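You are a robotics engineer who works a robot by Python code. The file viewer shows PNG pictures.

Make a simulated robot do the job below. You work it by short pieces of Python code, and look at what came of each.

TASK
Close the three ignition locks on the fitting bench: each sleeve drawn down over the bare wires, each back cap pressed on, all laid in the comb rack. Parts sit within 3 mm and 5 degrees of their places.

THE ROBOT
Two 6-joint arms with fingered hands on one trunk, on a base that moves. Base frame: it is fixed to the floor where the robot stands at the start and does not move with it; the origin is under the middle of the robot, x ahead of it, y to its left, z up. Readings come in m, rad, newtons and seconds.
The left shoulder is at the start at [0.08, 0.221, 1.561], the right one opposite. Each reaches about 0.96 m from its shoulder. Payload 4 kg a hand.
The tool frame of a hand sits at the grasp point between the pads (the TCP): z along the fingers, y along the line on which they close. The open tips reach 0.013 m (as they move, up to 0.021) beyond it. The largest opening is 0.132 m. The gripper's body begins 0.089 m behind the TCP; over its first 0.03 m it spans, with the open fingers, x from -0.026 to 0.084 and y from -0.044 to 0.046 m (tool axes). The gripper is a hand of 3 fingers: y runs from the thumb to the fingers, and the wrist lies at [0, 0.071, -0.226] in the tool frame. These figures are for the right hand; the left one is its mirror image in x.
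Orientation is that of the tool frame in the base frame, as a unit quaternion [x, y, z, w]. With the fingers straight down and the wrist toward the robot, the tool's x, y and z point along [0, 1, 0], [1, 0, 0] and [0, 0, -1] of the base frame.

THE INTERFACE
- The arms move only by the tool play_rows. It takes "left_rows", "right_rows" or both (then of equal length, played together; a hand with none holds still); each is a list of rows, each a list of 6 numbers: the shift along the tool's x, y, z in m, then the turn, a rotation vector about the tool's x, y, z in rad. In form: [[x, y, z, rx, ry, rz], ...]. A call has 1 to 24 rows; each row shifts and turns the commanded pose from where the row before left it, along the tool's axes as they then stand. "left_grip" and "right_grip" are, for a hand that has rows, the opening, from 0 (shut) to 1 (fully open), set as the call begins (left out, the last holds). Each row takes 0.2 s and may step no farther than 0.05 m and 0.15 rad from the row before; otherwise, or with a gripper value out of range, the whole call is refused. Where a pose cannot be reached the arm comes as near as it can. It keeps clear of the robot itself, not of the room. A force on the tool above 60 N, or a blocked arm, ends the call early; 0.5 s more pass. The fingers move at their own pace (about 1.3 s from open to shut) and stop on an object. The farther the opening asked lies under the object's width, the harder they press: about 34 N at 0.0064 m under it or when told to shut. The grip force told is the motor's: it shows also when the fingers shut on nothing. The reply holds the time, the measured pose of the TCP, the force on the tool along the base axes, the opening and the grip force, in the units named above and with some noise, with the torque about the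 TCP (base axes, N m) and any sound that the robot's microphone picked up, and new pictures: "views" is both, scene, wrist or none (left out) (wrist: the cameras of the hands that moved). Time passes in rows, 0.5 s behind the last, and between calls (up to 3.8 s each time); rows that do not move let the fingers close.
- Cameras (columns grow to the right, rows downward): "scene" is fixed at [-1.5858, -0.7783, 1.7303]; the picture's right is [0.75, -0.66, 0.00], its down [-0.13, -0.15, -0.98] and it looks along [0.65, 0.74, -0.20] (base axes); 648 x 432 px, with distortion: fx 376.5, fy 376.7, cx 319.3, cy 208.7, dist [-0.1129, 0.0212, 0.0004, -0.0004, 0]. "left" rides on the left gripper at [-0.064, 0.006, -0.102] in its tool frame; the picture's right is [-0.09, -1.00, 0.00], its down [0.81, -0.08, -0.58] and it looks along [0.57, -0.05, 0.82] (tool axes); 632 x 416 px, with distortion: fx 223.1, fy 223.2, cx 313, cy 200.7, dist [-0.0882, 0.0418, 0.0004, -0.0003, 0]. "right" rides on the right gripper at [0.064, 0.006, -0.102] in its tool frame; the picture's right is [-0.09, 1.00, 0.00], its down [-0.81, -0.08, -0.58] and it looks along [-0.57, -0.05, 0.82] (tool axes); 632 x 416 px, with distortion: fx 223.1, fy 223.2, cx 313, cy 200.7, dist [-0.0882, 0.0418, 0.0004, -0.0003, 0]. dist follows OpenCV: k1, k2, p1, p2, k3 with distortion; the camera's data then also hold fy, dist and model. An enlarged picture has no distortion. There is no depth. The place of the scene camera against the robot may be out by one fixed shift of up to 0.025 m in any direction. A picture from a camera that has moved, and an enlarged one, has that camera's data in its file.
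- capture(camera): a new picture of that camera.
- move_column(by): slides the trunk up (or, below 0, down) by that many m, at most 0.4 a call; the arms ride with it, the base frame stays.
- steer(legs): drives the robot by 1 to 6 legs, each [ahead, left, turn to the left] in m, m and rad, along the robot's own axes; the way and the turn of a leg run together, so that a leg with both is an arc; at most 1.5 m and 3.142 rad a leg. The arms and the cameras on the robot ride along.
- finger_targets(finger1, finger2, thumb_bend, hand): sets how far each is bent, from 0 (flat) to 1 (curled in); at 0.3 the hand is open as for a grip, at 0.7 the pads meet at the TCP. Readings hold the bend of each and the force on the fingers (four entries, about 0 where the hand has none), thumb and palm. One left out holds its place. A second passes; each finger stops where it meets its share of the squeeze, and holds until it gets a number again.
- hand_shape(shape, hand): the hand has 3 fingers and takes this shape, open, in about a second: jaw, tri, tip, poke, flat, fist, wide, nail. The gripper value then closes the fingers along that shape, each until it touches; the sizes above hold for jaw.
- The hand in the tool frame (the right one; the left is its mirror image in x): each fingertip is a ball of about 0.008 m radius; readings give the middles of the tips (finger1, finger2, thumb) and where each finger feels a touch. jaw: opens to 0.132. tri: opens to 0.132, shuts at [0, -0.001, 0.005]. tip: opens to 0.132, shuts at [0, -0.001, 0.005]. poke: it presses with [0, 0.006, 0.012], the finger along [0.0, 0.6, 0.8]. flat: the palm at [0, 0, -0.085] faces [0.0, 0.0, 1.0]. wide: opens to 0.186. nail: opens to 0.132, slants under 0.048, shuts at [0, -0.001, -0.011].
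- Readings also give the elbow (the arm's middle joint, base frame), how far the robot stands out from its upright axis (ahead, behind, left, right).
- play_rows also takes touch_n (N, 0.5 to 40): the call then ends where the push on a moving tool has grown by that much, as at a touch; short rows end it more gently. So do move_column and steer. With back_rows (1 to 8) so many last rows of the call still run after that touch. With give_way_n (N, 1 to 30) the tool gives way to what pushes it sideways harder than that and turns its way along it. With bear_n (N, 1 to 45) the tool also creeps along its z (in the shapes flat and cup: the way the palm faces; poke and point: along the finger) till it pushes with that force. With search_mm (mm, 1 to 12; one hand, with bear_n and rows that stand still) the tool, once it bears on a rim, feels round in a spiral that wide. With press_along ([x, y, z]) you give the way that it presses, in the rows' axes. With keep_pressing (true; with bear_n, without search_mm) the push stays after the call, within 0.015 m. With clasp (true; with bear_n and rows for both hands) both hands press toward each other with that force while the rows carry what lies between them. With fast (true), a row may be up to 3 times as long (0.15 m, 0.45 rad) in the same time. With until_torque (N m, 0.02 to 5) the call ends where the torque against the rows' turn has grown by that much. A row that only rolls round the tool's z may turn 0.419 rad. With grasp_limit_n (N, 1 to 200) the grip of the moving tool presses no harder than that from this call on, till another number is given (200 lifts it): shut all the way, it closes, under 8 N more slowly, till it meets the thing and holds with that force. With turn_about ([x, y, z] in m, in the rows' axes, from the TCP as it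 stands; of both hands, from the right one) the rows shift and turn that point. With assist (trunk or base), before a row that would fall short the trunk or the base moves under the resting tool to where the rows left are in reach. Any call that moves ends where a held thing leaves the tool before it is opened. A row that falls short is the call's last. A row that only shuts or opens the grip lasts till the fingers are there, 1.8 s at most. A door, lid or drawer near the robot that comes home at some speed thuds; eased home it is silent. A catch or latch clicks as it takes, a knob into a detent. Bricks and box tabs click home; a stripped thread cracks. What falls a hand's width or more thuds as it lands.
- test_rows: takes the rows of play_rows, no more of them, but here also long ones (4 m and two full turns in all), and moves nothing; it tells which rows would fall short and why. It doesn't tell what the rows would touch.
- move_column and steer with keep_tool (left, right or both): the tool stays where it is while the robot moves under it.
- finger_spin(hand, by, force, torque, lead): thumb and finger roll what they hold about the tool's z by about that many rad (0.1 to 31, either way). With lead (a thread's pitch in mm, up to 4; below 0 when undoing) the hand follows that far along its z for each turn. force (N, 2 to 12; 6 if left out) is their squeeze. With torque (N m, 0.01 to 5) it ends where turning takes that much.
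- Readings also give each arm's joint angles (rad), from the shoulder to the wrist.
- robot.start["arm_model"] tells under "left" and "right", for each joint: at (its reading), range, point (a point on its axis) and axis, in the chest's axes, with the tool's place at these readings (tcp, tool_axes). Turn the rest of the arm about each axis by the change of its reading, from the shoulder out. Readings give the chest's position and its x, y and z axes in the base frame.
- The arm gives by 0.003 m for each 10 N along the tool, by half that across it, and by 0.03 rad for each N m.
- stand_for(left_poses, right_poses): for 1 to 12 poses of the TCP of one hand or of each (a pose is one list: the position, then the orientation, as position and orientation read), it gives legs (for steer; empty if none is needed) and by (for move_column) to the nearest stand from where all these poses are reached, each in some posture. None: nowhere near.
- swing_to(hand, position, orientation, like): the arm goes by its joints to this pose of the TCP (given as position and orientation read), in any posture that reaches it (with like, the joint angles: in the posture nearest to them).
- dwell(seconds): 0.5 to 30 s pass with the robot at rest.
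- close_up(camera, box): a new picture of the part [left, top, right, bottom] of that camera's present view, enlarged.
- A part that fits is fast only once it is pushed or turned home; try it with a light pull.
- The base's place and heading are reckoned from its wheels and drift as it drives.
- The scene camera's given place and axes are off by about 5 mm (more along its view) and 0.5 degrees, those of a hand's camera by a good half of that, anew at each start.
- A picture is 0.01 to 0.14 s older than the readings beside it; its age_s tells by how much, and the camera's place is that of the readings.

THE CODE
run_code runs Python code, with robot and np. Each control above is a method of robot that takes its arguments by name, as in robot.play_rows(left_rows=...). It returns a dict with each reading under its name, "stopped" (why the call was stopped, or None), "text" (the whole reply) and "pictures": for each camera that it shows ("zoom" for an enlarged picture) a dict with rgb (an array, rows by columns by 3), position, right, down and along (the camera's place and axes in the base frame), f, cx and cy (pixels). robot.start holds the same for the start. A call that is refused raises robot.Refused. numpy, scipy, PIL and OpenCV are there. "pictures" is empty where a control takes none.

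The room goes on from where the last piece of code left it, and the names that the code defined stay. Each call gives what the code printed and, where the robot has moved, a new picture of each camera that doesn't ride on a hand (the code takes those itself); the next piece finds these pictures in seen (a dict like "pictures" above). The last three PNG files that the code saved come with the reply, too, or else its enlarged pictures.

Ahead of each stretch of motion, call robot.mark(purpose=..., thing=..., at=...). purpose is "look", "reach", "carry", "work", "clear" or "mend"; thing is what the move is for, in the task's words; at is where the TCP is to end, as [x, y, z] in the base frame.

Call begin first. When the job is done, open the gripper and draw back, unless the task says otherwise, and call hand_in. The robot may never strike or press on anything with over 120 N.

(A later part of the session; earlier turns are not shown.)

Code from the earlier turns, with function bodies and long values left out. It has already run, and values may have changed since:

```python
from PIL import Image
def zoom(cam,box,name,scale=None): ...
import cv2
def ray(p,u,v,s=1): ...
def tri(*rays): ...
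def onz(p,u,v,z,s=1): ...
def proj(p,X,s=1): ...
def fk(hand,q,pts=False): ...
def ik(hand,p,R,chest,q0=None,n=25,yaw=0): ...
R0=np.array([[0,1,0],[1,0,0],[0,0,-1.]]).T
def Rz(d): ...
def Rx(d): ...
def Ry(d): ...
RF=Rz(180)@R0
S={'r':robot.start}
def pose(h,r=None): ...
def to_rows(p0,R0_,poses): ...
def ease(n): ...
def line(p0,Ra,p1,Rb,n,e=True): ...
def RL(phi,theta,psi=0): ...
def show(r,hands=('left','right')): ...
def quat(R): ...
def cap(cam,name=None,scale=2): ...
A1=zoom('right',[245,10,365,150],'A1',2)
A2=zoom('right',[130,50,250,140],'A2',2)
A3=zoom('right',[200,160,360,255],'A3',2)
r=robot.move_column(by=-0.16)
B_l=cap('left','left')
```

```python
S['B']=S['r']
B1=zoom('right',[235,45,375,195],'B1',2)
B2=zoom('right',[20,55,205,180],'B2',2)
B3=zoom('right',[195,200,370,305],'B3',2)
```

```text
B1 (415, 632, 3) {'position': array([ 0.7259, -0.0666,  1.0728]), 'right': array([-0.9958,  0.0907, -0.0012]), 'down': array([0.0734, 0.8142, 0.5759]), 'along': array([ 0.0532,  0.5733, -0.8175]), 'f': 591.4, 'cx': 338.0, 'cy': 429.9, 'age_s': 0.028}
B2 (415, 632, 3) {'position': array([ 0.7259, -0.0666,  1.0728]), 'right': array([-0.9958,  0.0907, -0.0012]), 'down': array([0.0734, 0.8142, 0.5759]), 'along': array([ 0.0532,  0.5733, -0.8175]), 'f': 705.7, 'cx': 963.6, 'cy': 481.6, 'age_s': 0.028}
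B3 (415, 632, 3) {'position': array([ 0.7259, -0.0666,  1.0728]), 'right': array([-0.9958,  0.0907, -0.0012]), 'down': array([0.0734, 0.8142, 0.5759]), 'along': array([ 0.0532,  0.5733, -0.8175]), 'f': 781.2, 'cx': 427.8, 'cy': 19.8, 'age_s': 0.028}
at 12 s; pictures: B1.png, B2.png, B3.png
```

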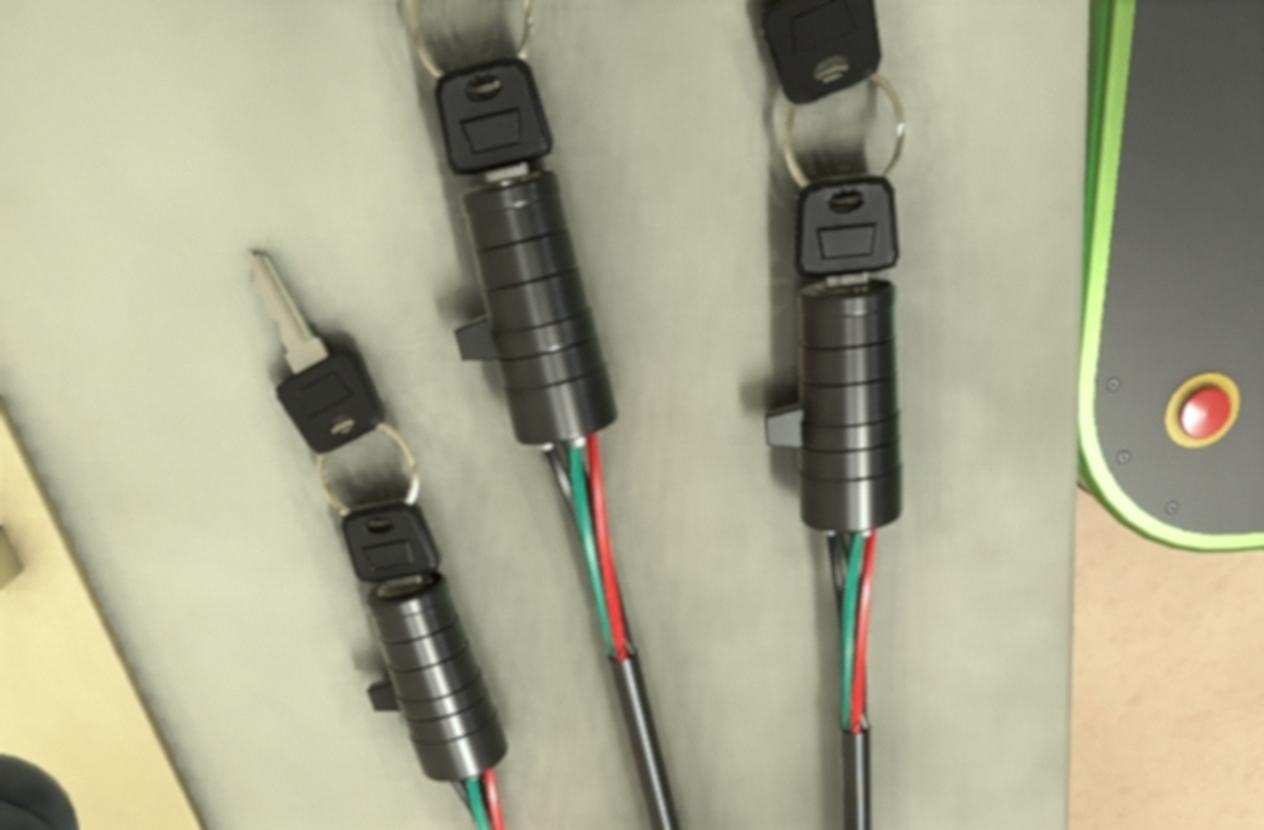

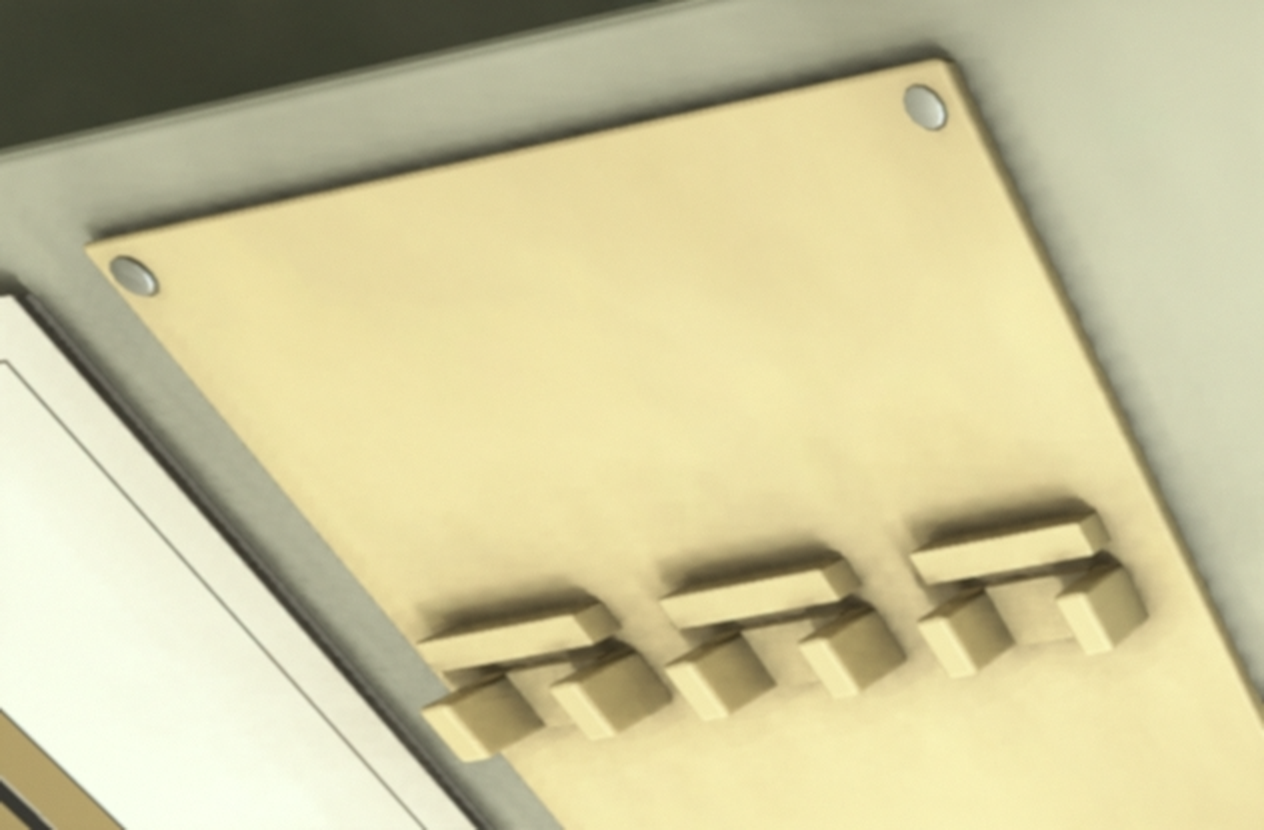

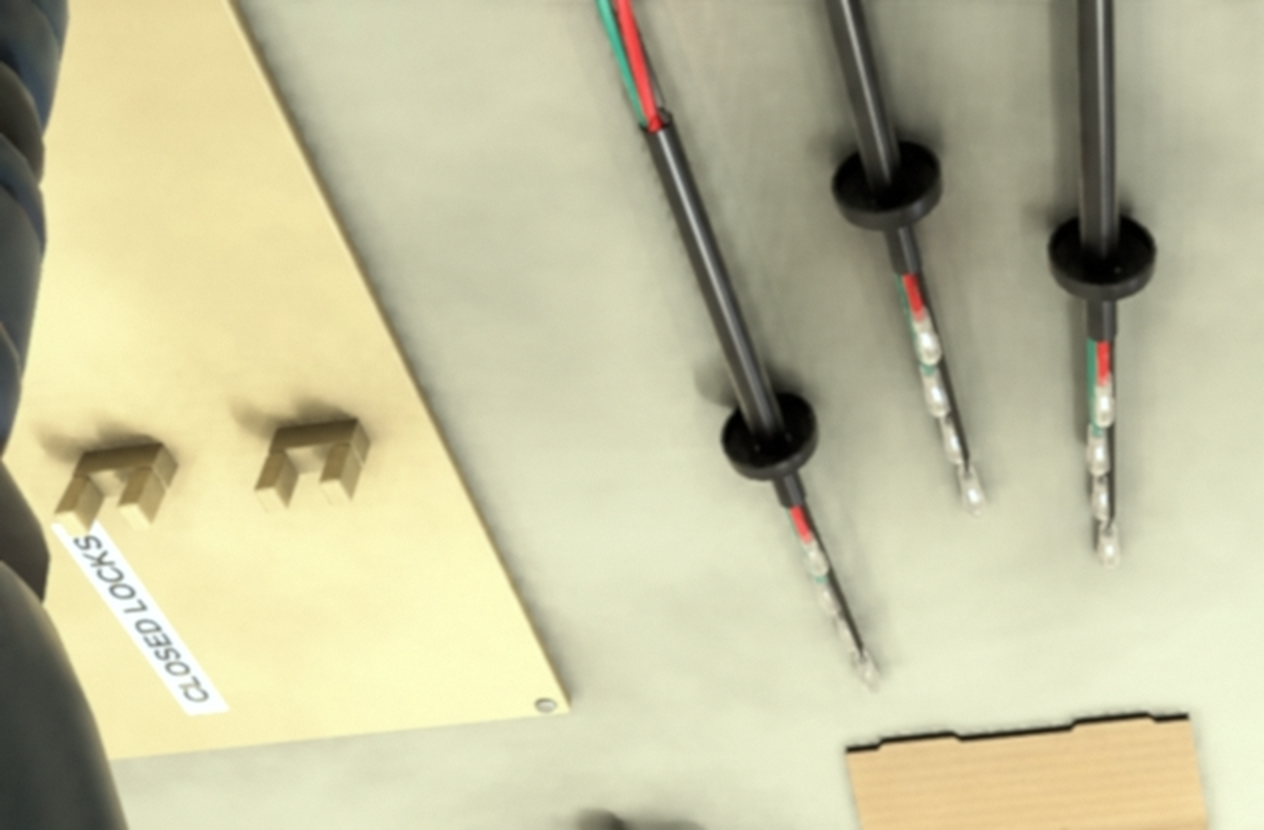

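```python
B4=zoom('left',[325,80,425,135],'B4',2)
B5=zoom('left',[430,85,520,165],'B5',2)
B6=zoom('right',[0,135,130,290],'B6',2)
```

```text
B4 (415, 632, 3) {'position': array([0.6436, 0.2318, 1.0462]), 'right': array([-0.437 , -0.0938, -0.8945]), 'down': array([-0.4212,  0.9   ,  0.1113]), 'along': array([ 0.7947,  0.4255, -0.4329]), 'f': 1350.7, 'cx': -73.4, 'cy': 787.5, 'age_s': 0.041}
B5 (415, 632, 3) {'position': array([0.6436, 0.2318, 1.0462]), 'right': array([-0.437 , -0.0938, -0.8945]), 'down': array([-0.4212,  0.9   ,  0.1113]), 'along': array([ 0.7947,  0.4255, -0.4329]), 'f': 1092.9, 'cx': -510.1, 'cy': 594.2, 'age_s': 0.041}
B6 (415, 632, 3) {'position': array([ 0.7259, -0.0666,  1.0728]), 'right': array([-0.9958,  0.0907, -0.0012]), 'down': array([0.0734, 0.8142, 0.5759]), 'along': array([ 0.0532,  0.5733, -0.8175]), 'f': 571.0, 'cx': 959.2, 'cy': 176.0, 'age_s': 0.028}
at 12 s; pictures: B4.png, B5.png, B6.png
```

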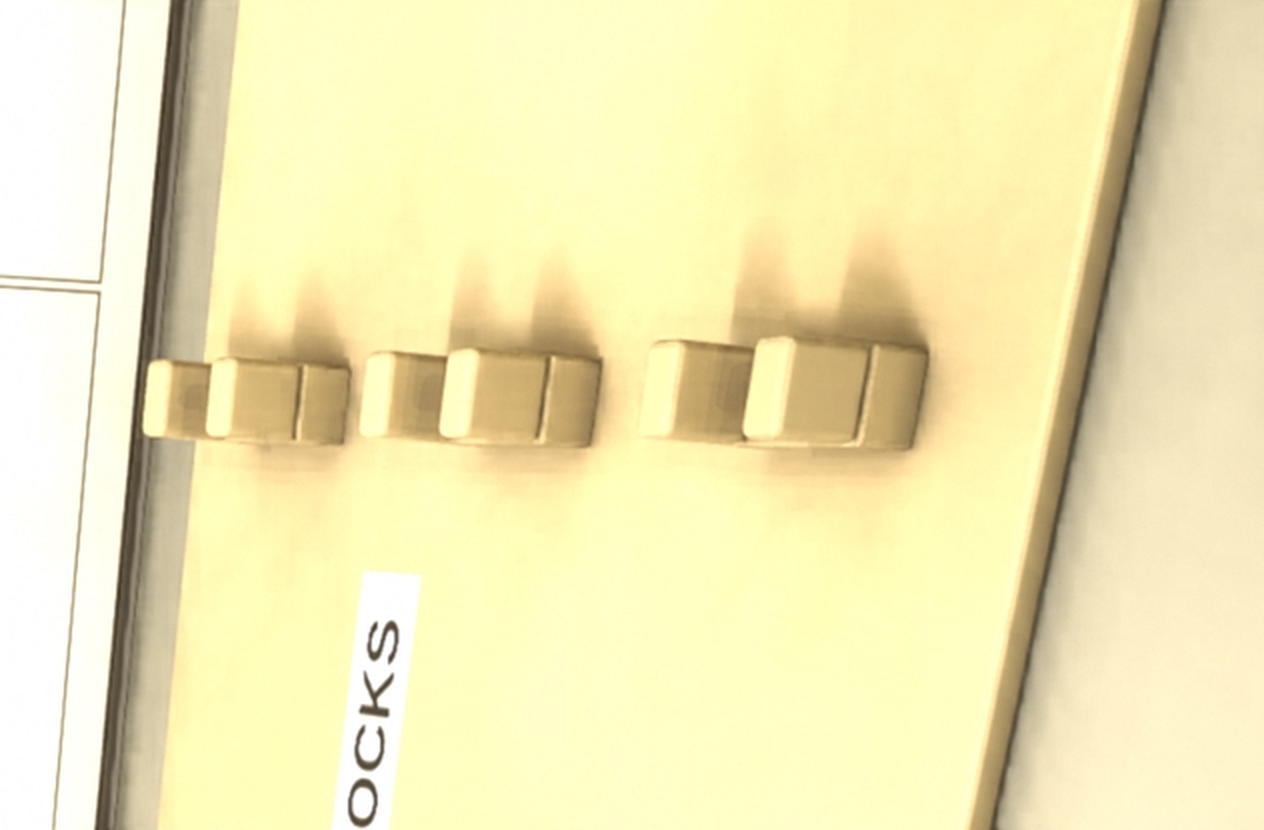

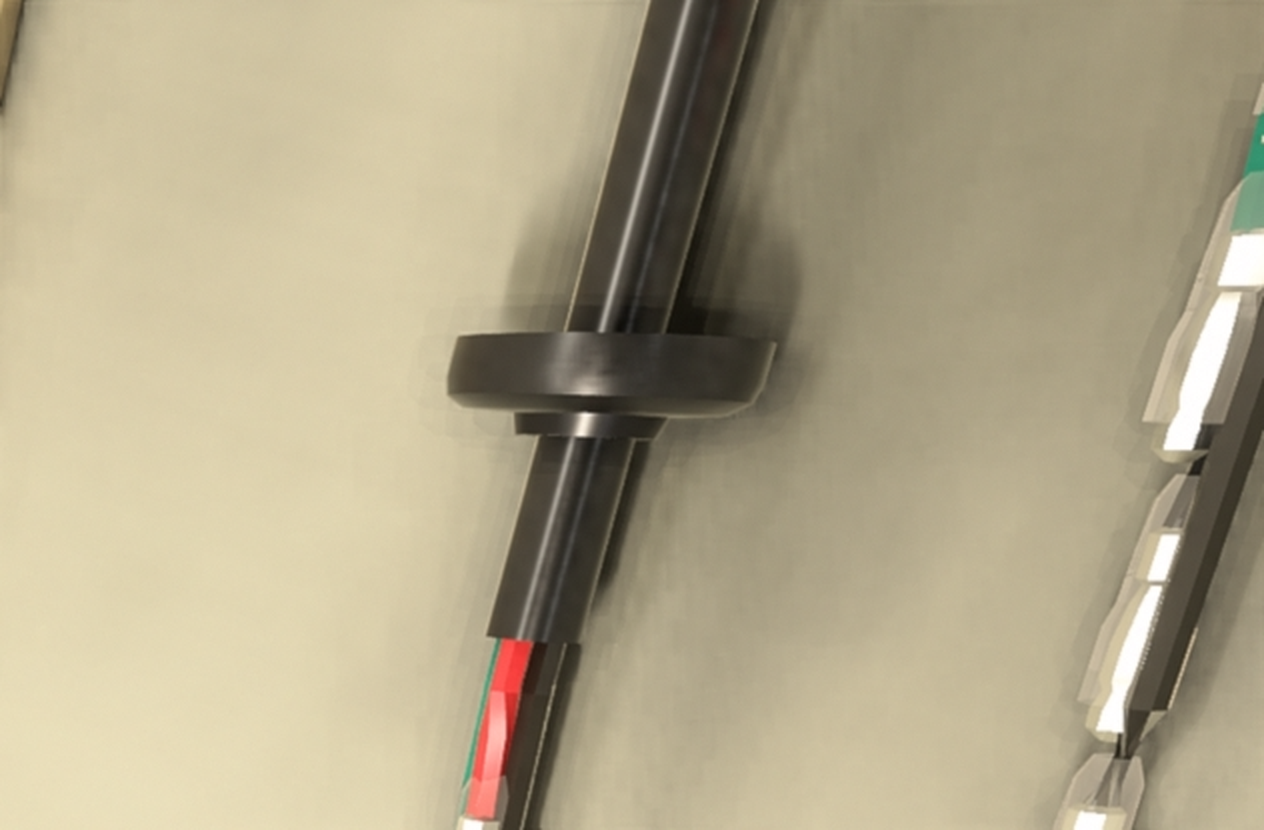

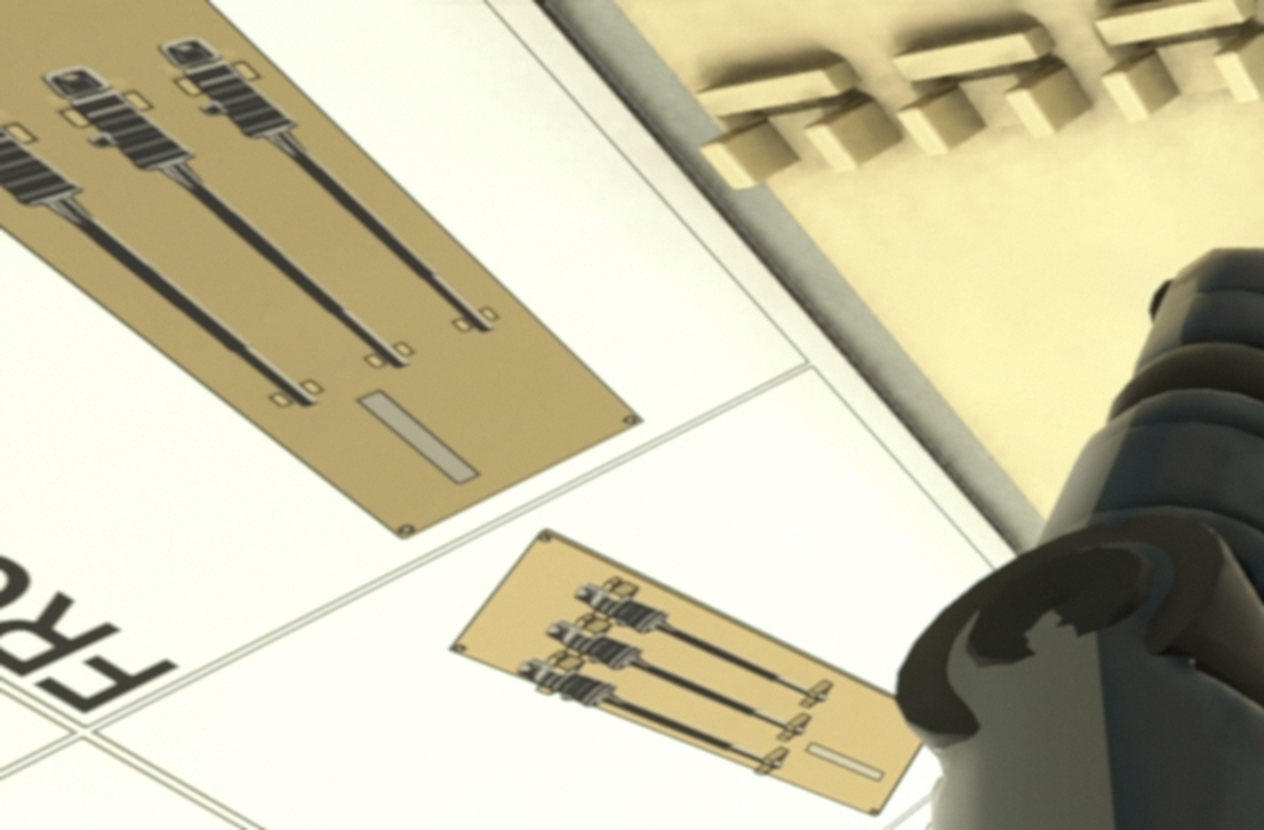

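```python
obs={
'screwNR':[(A2,855,129),(B2,925,107),(A1,111,317)],
'screwFR':[(A2,138,280),(B2,134,276)],
'screwNL':[(A3,625,670),(B3,546,705),(B_l,779,395)],
'tN1':[(A2,957,602),(B2,1085,622)],'tN2':[(A2,830,626),(B2,947,647)],
'tM1':[(A2,719,646),(B2,829,667)],'tM2':[(A2,596,668),(B2,695,690)],
'tF1':[(A2,488,688),(B2,581,709)],'tF2':[(A2,366,712),(B2,453,733)],
'sNa':[(A2,801,541),(B2,911,557)],'sNb':[(A2,957,509),(B2,1080,518)],'sNc':[(A2,968,541),(B2,1093,553)],'sNd':[(A2,810,571),(B2,926,587)],
'fN1':[(A3,466,427),(B3,336,493),(B4,768,390)],'fN2':[(A3,411,435),(B3,273,499),(B4,660,389)],
'fM1':[(A3,299,452),(B3,134,516),(B4,458,395)],'fM2':[(A3,244,459),(B3,73,521),(B4,376,395)],
'fF1':[(A3,136,475),(B4,217,397)],'fF2':[(A3,81,481),(B4,155,398)],
'sl1rear':[(A3,842,452),(B3,794,502),(B5,534,640)],
'sl1front':[(A3,734,85),(B3,657,121)],
'keyhole1':[(A1,465,590),(B1,379,524)],'keyhole2':[(A1,546,277),(B1,483,87)],'keyhole3':[(A1,786,355),(B1,845,201)],
'sl2front':[(A1,636,691),(B1,623,654)],'sl3front':[(A1,806,751),(B1,856,729)],
}
for k,v in obs.items():
    print(k,*tri(*[ray(p,u,w,2) for p,u,w in v]), ' right only:',tri(*[ray(p,u,w,2) for p,u,w in v[:2]])[0] if len(v)>2 else '')
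```

```text
screwNR [ 0.8895 -0.0629  0.8063] [0.0002, 0.0003, 0.0001]  right only: [ 0.8896 -0.063   0.8062]
screwFR [ 1.035  -0.0517  0.8086] [0.0001, 0.0001]  right only: 
screwNL [0.858  0.3565 0.8031] [0.0005, 0.0011, 0.0013]  right only: [0.8573 0.3529 0.8066]
tN1 [0.8922 0.0184 0.8205] [0.0, 0.0]  right only: 
tN2 [0.9189 0.0202 0.8222] [0.0, 0.0]  right only: 
tM1 [0.9432 0.022  0.8222] [0.0, 0.0]  right only: 
tM2 [0.9691 0.0234 0.8244] [0.0, 0.0]  right only: 
tF1 [0.9933 0.0253 0.8242] [0.0001, 0.0001]  right only: 
tF2 [1.0208 0.0276 0.8246] [0.0, 0.0]  right only: 
sNa [0.9217 0.0048 0.8161] [0.0, 0.0]  right only: 
sNb [0.8901 0.0022 0.8116] [0.0004, 0.0004]  right only: 
sNc [0.8886 0.0079 0.8146] [0.0003, 0.0003]  right only: 
sNd [0.9223 0.0107 0.8154] [0.0, 0.0]  right only: 
fN1 [0.8808 0.2317 0.8235] [0.0003, 0.0007, 0.0008]  right only: [0.8807 0.2312 0.8244]
fN2 [0.8974 0.2328 0.8234] [0.0006, 0.0003, 0.0008]  right only: [0.8982 0.2341 0.8226]
fM1 [0.9329 0.2359 0.8236] [0.0007, 0.0009, 0.001]  right only: [0.9331 0.2359 0.8241]
fM2 [0.9498 0.2371 0.8232] [0.0008, 0.0004, 0.001]  right only: [0.9512 0.2389 0.8219]
fF1 [0.9836 0.2396 0.8243] [0.0006, 0.0006]  right only: 
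fF2 [1.0015 0.241  0.8232] [0.0008, 0.0008]  right only: 
sl1rear [0.7716 0.2609 0.8108] [0.0007, 0.0007, 0.0013]  right only: [0.7722 0.2615 0.8108]
sl1front [0.7874 0.1353 0.8095] [0.0, 0.0]  right only: 
keyhole1 [0.8014 0.0188 0.8105] [0.0002, 0.0002]  right only: 
keyhole2 [ 0.7629 -0.0608  0.81  ] [0.0, 0.0]  right only: 
keyhole3 [ 0.6967 -0.0364  0.8144] [0.0002, 0.0002]  right only: 
sl2front [0.7504 0.0557 0.81  ] [0.0001, 0.0001]  right only: 
sl3front [0.6945 0.0809 0.811 ] [0.0001, 0.0001]  right only:
at 12 s; pictures: none, as the robot has not moved
```

```python
from PIL import ImageDraw
def ortho(ps,z,xr,yr,res=0.00015,name=None,grid=0.01):
    # picture: columns = -y (left is +y), rows = -x (top is far)
    xs=np.arange(xr[1],xr[0],-res);ys=np.arange(yr[1],yr[0],-res)
    X,Y=np.meshgrid(xs,ys,indexing='ij');Pn=np.stack([X.ravel(),Y.ravel(),np.full(X.size,z)],1)
    out=np.zeros(X.shape+(3,),np.uint8)
    for p in ps:
        uv=proj(p,Pn).reshape(X.shape+(2,)).astype(np.float32)
        im=cv2.remap(p['rgb'],uv[...,0],uv[...,1],cv2.INTER_CUBIC)
        m=(uv[...,0]>=0)&(uv[...,0]<p['rgb'].shape[1]-1)&(uv[...,1]>=0)&(uv[...,1]<p['rgb'].shape[0]-1)
        out[m]=im[m]
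    im=Image.fromarray(out);d=ImageDraw.Draw(im,'RGBA')
    for x in np.arange(np.ceil(xr[0]/grid)*grid,xr[1],grid):
        v=(xr[1]-x)/res;d.line([(0,v),(im.width,v)],fill=(0,0,255,60));d.text((2,v-11),f'{x:.3f}',fill=(0,0,255,255))
    for y in np.arange(np.ceil(yr[0]/grid)*grid,yr[1],grid):
        u=(yr[1]-y)/res;d.line([(u,0),(u,im.height)],fill=(0,0,255,60));d.text((u+2,2),f'{y:.2f}',fill=(0,0,255,255))
    if name: im.save(name+'.png')
    return im
ortho([B3,B1],0.811,(0.66,0.83),(-0.09,0.35),0.0003,'o1')
ortho([B1],0.811,(0.67,0.82),(-0.08,0.10),0.00014,'o2')
ortho([B2],0.8235,(0.87,1.04),(-0.03,0.06),0.00014,'o3')
```

```text
at 12 s; pictures: o1.png, o2.png, o3.png
```

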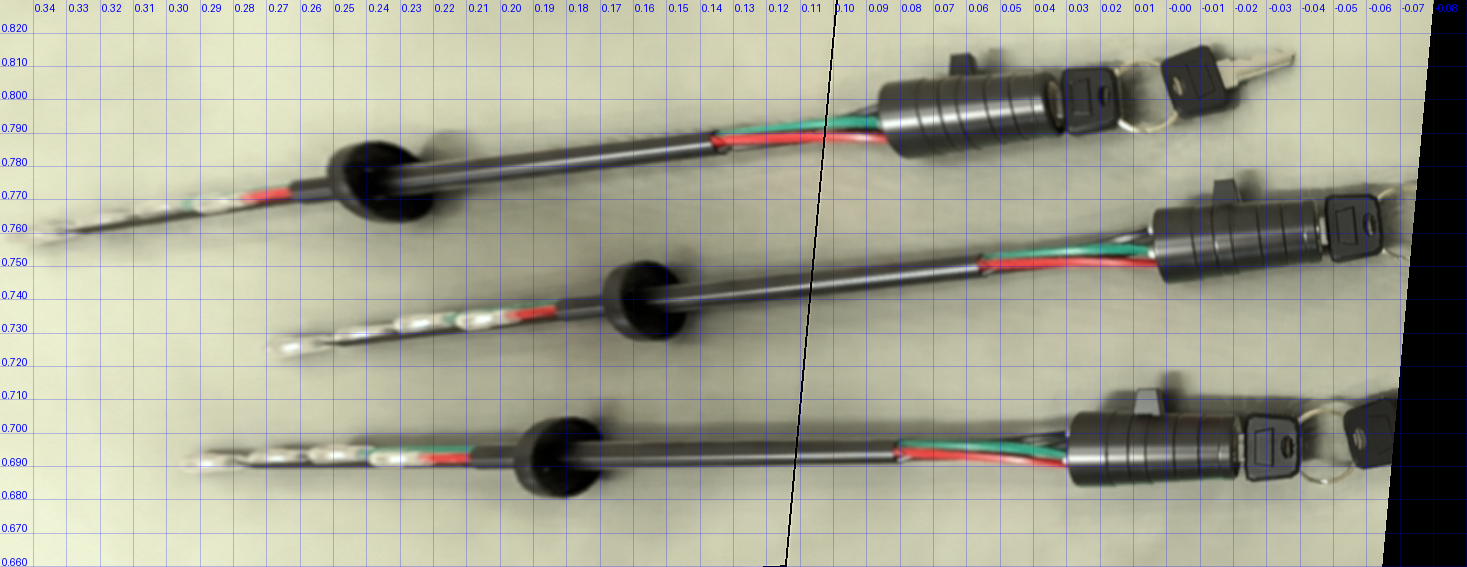

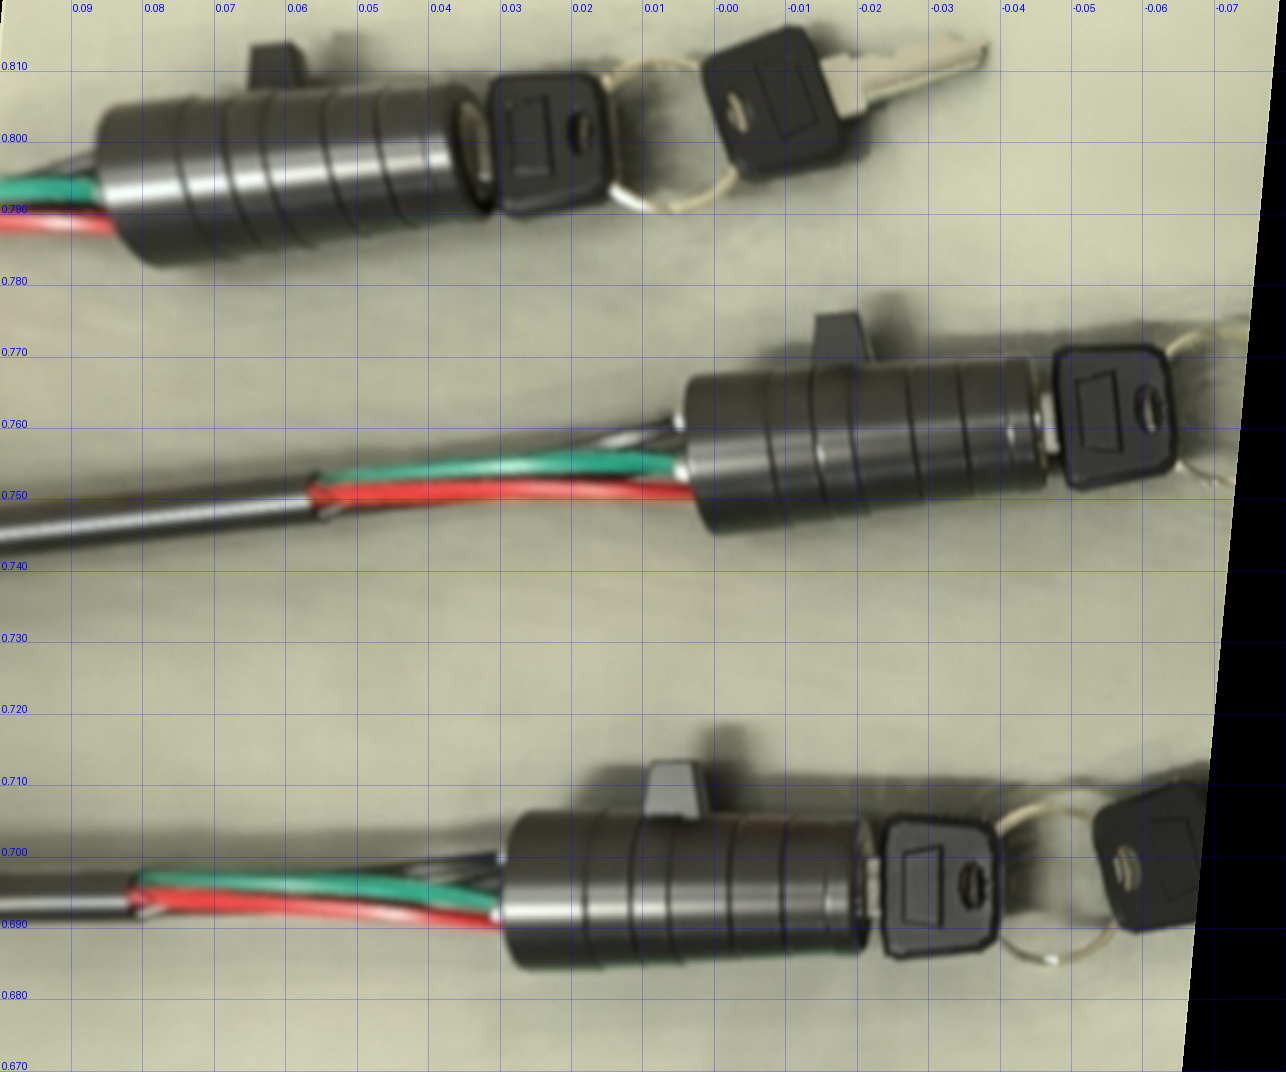

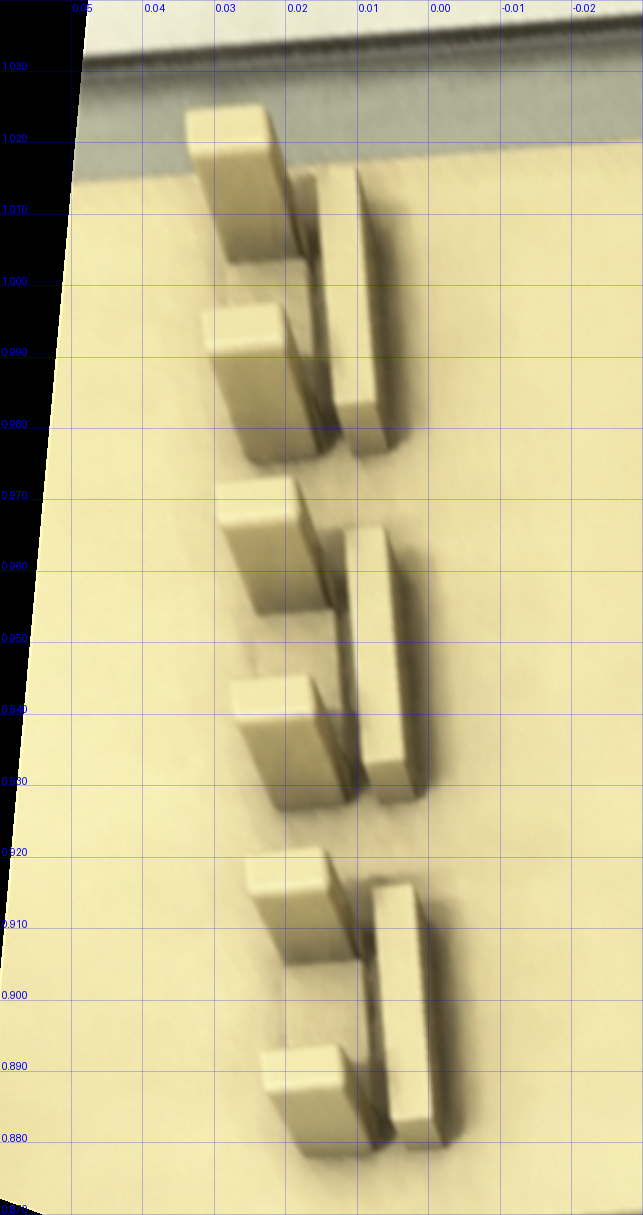

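```python
def tips_world(h,r=None):
    r=r or S['r'];p,R=pose(h,r);return np.array(r[h+'_fingertips'])@R.T+p
def draw_sphere(d,p,c,rad,s,col):
    o=np.array(p['position']);a=c-o;L=np.linalg.norm(a);a/=L
    e1=np.cross(a,[0.3,0.2,1]);e1/=np.linalg.norm(e1);e2=np.cross(a,e1)
    k=rad*np.sqrt(1-(rad/L)**2);cc=c-a*rad*rad/L
    pts=proj(p,[cc+k*(np.cos(t)*e1+np.sin(t)*e2) for t in np.linspace(0,2*np.pi,50)],s)
    d.line([tuple(x) for x in pts],fill=col,width=1)
def over(p,name,spheres=(),lines=(),s=2,gamma=1):
    rgb=(255*(p['rgb']/255.)**gamma).astype(np.uint8)
    im=Image.fromarray(rgb).resize((p['rgb'].shape[1]*s,p['rgb'].shape[0]*s),Image.LANCZOS);d=ImageDraw.Draw(im)
    for c,rad in spheres: draw_sphere(d,p,np.array(c),rad,s,(255,0,255))
    for L in lines: d.line([tuple(x) for x in proj(p,np.array(L),s)],fill=(0,255,255),width=1)
    if name: im.save(name+'.png')
    return im
def cz(cam,box): return robot.close_up(camera=cam,box=[int(round(b)) for b in box])['pictures']['zoom']
ims=[]
for h,boxes in [('right',[[150,170,225,220],[410,135,495,200]]),('left',[[410,172,485,222],[135,135,220,200]])]:
    for b in boxes:
        p=cz(h,b);ims.append(over(p,None,[(c,0.008) for c in tips_world(h)],s=1,gamma=0.7))
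W=Image.new('RGB',(1264,830))
for i,im in enumerate(ims): W.paste(im,((i%2)*632,(i//2)*415))
W.save('tips.png')
Bb=zoom('right',[0,100,90,245],'Bb',2)
```

```text
Bb (415, 632, 3) {'position': array([ 0.7259, -0.0666,  1.0728]), 'right': array([-0.9958,  0.0907, -0.0012]), 'down': array([0.0734, 0.8142, 0.5759]), 'along': array([ 0.0532,  0.5733, -0.8175]), 'f': 610.6, 'cx': 1025.6, 'cy': 288.2, 'age_s': 0.028}
at 12 s; pictures: tips.png, Bb.png
```

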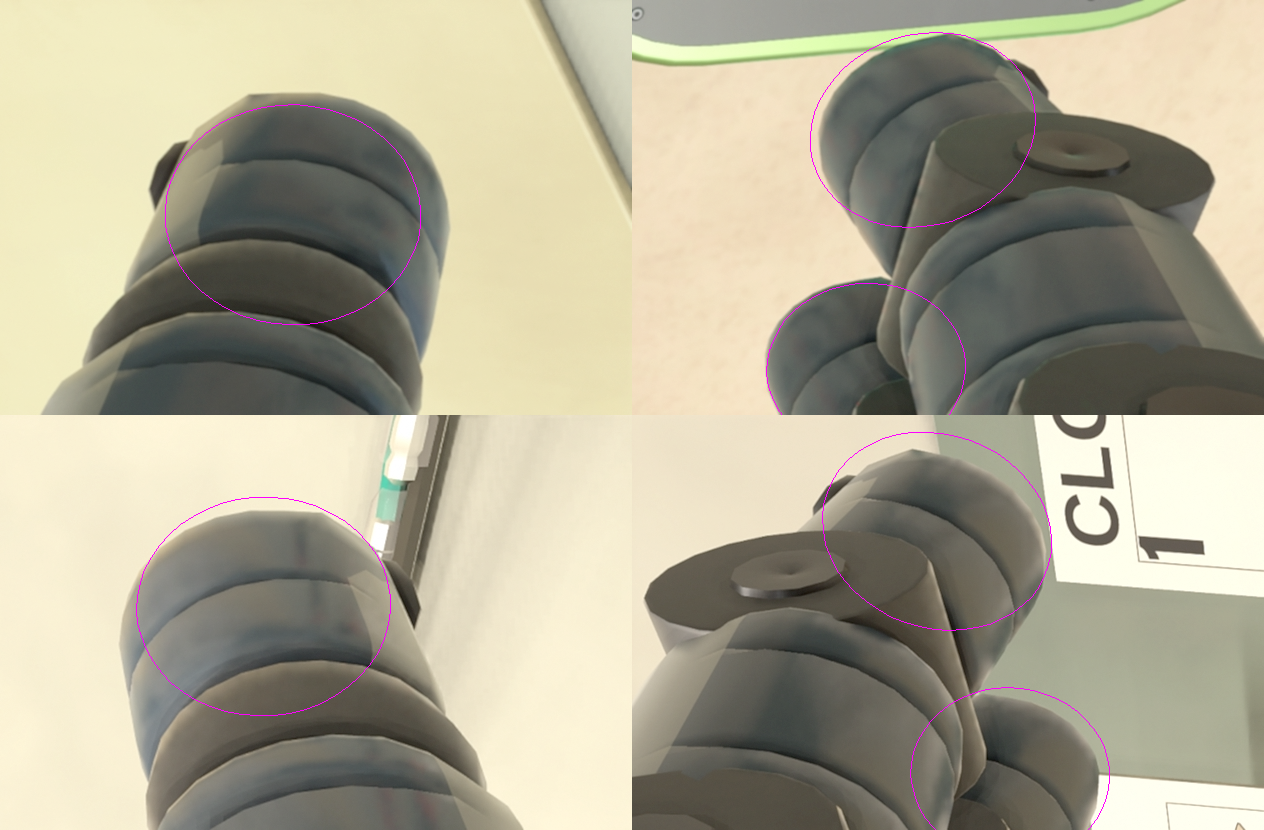

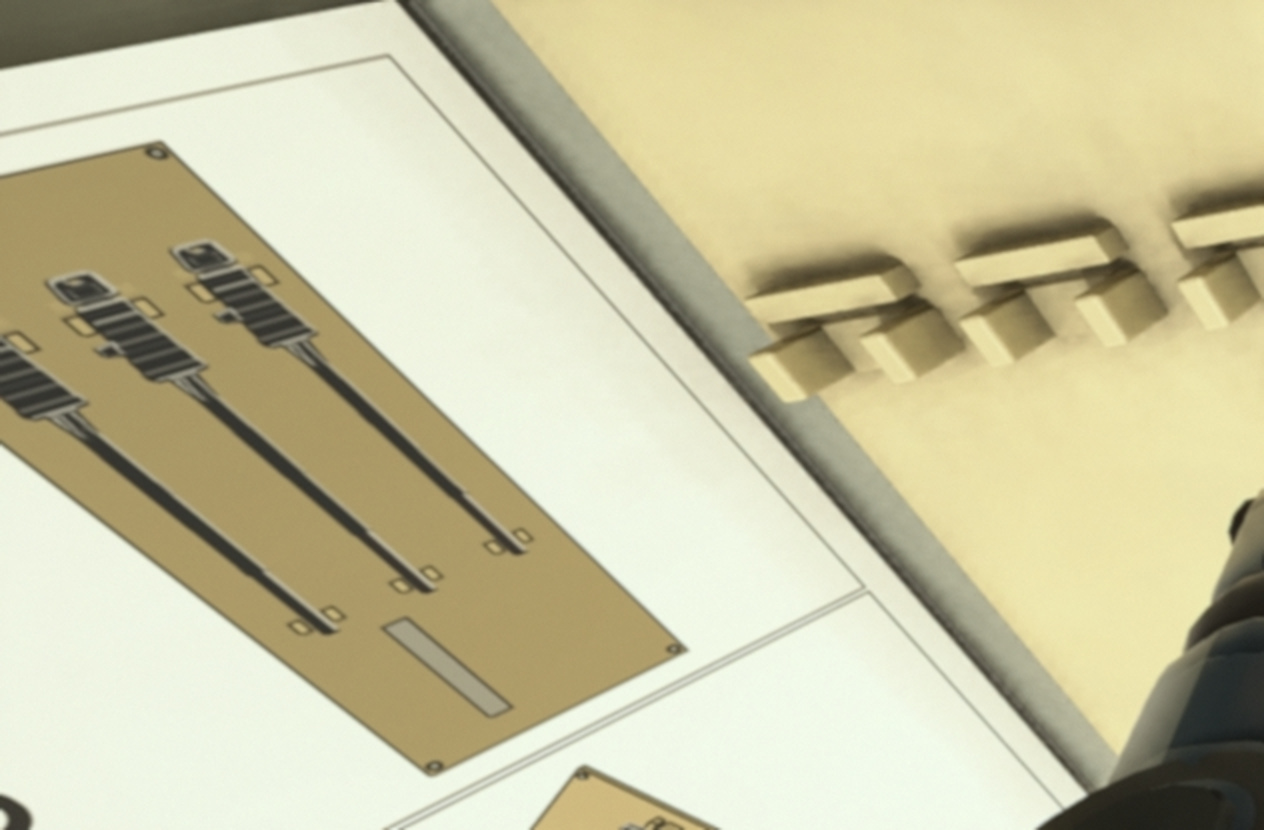

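```python
src=np.array([(261,276),(201,293),(146,308),(80,326),(20,343),(522,537),(494,547),(430,574),(400,585),(331,614),(299,627)],float)/2-0.25
dst=np.array([(0,-14),(0,14),(0,38),(0,66),(0,90),(214,-8.5),(214,8.5),(214,43.5),(214,60.5),(214,95.5),(214,112.5)],float)
k=5.0
D=np.stack([(dst[:,0]+40)*k,(dst[:,1]+25)*k],1)
H,_=cv2.findHomography(src,D);print(np.round(cv2.perspectiveTransform(src[None],H)[0]-D,1).tolist())
im=Image.fromarray(cv2.warpPerspective(Bb['rgb'],H,(1400,760),flags=cv2.INTER_CUBIC));d=ImageDraw.Draw(im,'RGBA')
for a in range(-30,240,10):
    d.line([((a+40)*k,0),((a+40)*k,760)],fill=(0,0,255,50));d.text(((a+40)*k+2,2),str(a),fill=(0,0,255,255))
im.save('board.png')
ortho([B5],0.811,(0.755,0.795),(0.215,0.285),0.00006,'o2',0.005)
```

```text
[[-0.7, 0.9], [0.6, -0.8], [0.0, -0.1], [-0.5, -1.1], [0.6, 1.2], [2.5, 2.9], [-2.1, -3.8], [1.2, 2.7], [-2.6, -3.7], [0.5, 3.2], [0.5, -1.4]]
at 12 s; pictures: board.png, o2.png
```

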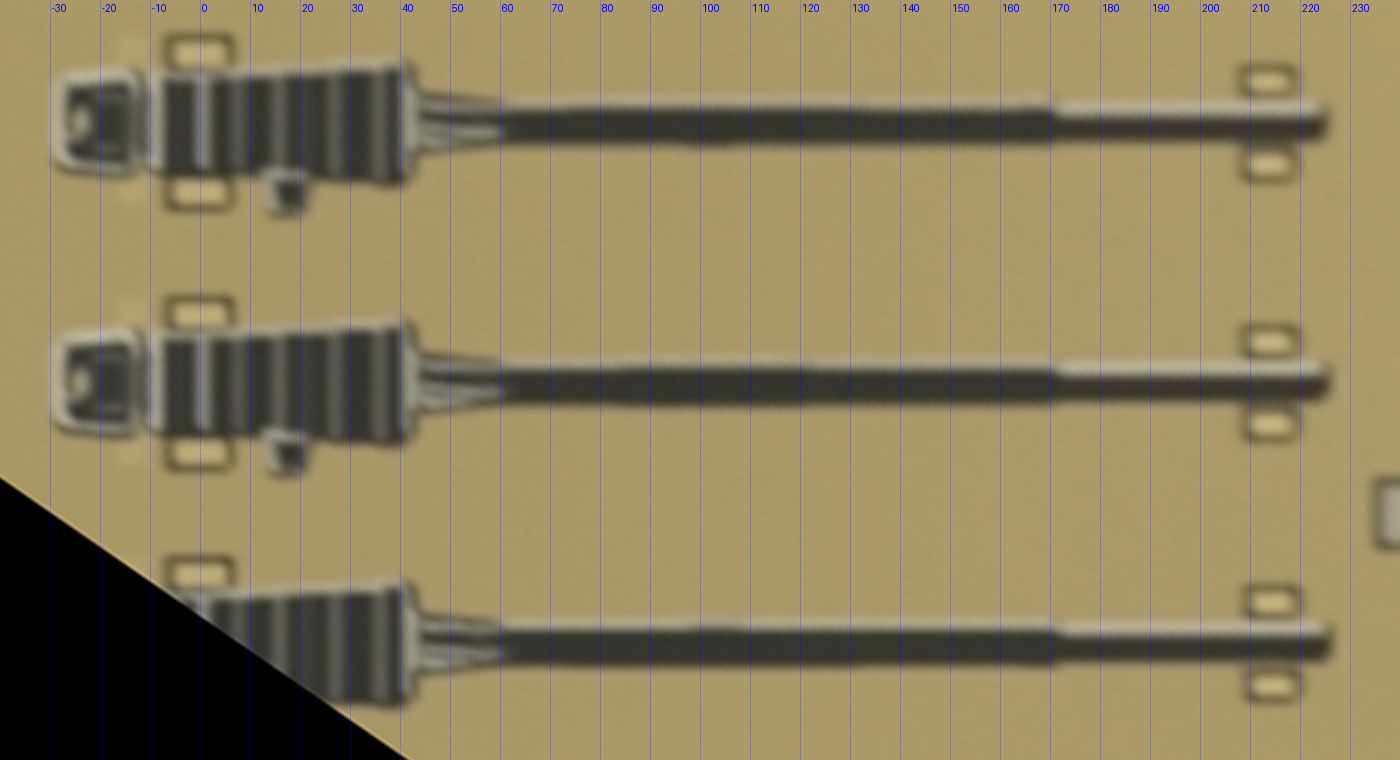

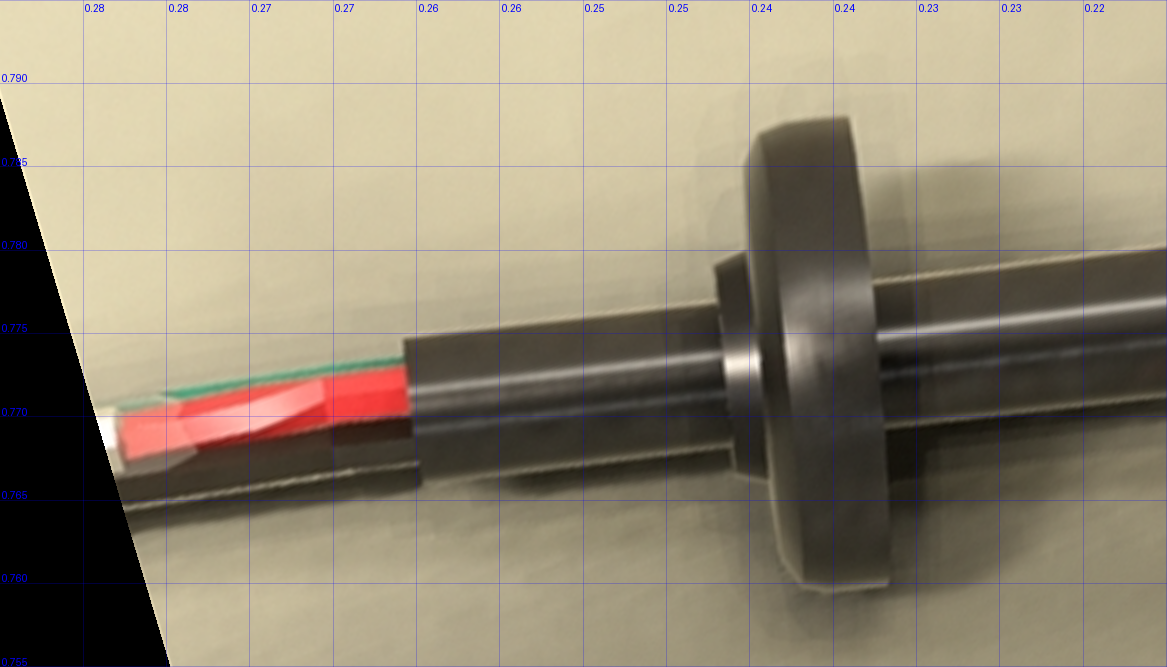

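```python
def frame(g):
    R=Rz(g);return R[:,1],R[:,0],np.array([0,0,1.])   # a (along lead), n (lug side), u
def RR(g): return Rz(g)@RF
def RLp(g,phi=70,th=20,al=-29): return Rz(g)@Ry(-phi)@Rx(-th)@R0@Rz(al)
def left_at(X,R,pt=(-0.006,0,0.005)): return np.array(X)-R@np.array(pt)
GR=4.3
LOCK={1:(np.array([0.7995,0.0340,0.811]),7.15),2:(np.array([0.7610,-0.0455,0.811]),6.2),3:(np.array([0.6960,-0.0215,0.811]),0.9)}
def lock_lines(O,a,n,u,sl=101,cp=202):
    L=[]
    def circ(s,r): return [O+a*s/1e3+r/1e3*(np.cos(t)*n+np.sin(t)*u) for t in np.linspace(0,2*np.pi,33)]
    L+=[circ(0,9.5),circ(49.5,11),circ(sl,3.5),circ(sl+128,3.5),circ(cp,12),circ(cp+5,12)]
    P=lambda s,l,h=0:O+(a*s+n*l+u*h)/1e3
    L+=[[P(-20,0),P(235,0)],[P(23.5,10),P(23.5,18),P(31.5,18),P(31.5,10)],[P(-2,-10),P(-2,10),P(-19,10),P(-19,-10),P(-2,-10)]]
    return L
LL=sum([lock_lines(O,*frame(g)) for O,g in LOCK.values()],[])
over(B1,'o1',lines=LL,gamma=0.7);over(B3,'o2',lines=LL,gamma=0.7)
OW=np.array([0.80,0.034,0.915]);a,n_,u_=frame(GR)
pr,Rr=pose('right');pl,Rl=pose('left')
for th,phi in [(20,70),(10,70)]:
    Rp=RLp(GR,phi,th)
    rr=to_rows(pr,Rr,[(OW+a*0.015+[0,0,0.008],RR(GR))]*3)
    lr=to_rows(pl,Rl,[(left_at(OW+a*s,Rp),Rp) for s in (0.221,0.10,0.058)])
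    print(th,phi,robot.test_rows(left_rows=lr,right_rows=rr)['text'])
rr=to_rows(pr,Rr,[(np.array([0.80,0.049,0.82]),RR(7.2)),(np.array([0.9,0.057,0.90]),RR(GR)),(np.array([1.005,0.057,0.88]),RR(GR)),(np.array([1.005,0.057,0.823]),RR(GR))])
print(robot.test_rows(right_rows=rr)['text'])
ch=np.array(S['r']['chest position'])
print(ik('right',[1.005,0.057,0.823],RR(GR),ch,q0=S['r']['right_joint angles']),ik('right',[0.80,0.049,0.82],RR(7.2),ch,q0=S['r']['right_joint angles']))
```

```text
20 70 every row is in reach
left fingertips at the last pose, as now bent (base frame): [[0.827, 0.123, 0.974], [0.828, 0.143, 0.961], [0.764, 0.061, 0.854]]
right fingertips at the last pose, as now bent (base frame): [[0.726, 0.031, 0.917], [0.724, 0.055, 0.917], [0.874, 0.055, 0.918]]
10 70 every row is in reach
left fingertips at the last pose, as now bent (base frame): [[0.822, 0.124, 0.976], [0.82, 0.144, 0.964], [0.769, 0.059, 0.852]]
right fingertips at the last pose, as now bent (base frame): [[0.726, 0.031, 0.917], [0.724, 0.055, 0.917], [0.874, 0.055, 0.918]]
right hand would fall short: row 4 (row 4: the arm is stretched; short by 0.048 m and 0.0 rad; the last pose is in reach with the trunk moved by -0.05 m; with assist the robot looks for a place from which the rows are in reach)
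right fingertips at the last pose, as now bent (base frame): [[0.932, 0.039, 0.817], [0.93, 0.063, 0.817], [1.08, 0.063, 0.818]]
(array([-0.3667,  0.9677,  0.    ,  0.2114, -0.3819, -0.5058, -2.5782]), np.float64(0.0716204585233114)) (array([-0.5025,  0.2311,  0.    ,  1.4468, -0.277 , -1.0363, -2.7022]), np.float64(3.969257884259364e-11))
at 12 s; pictures: scene, o1.png, o2.png
```

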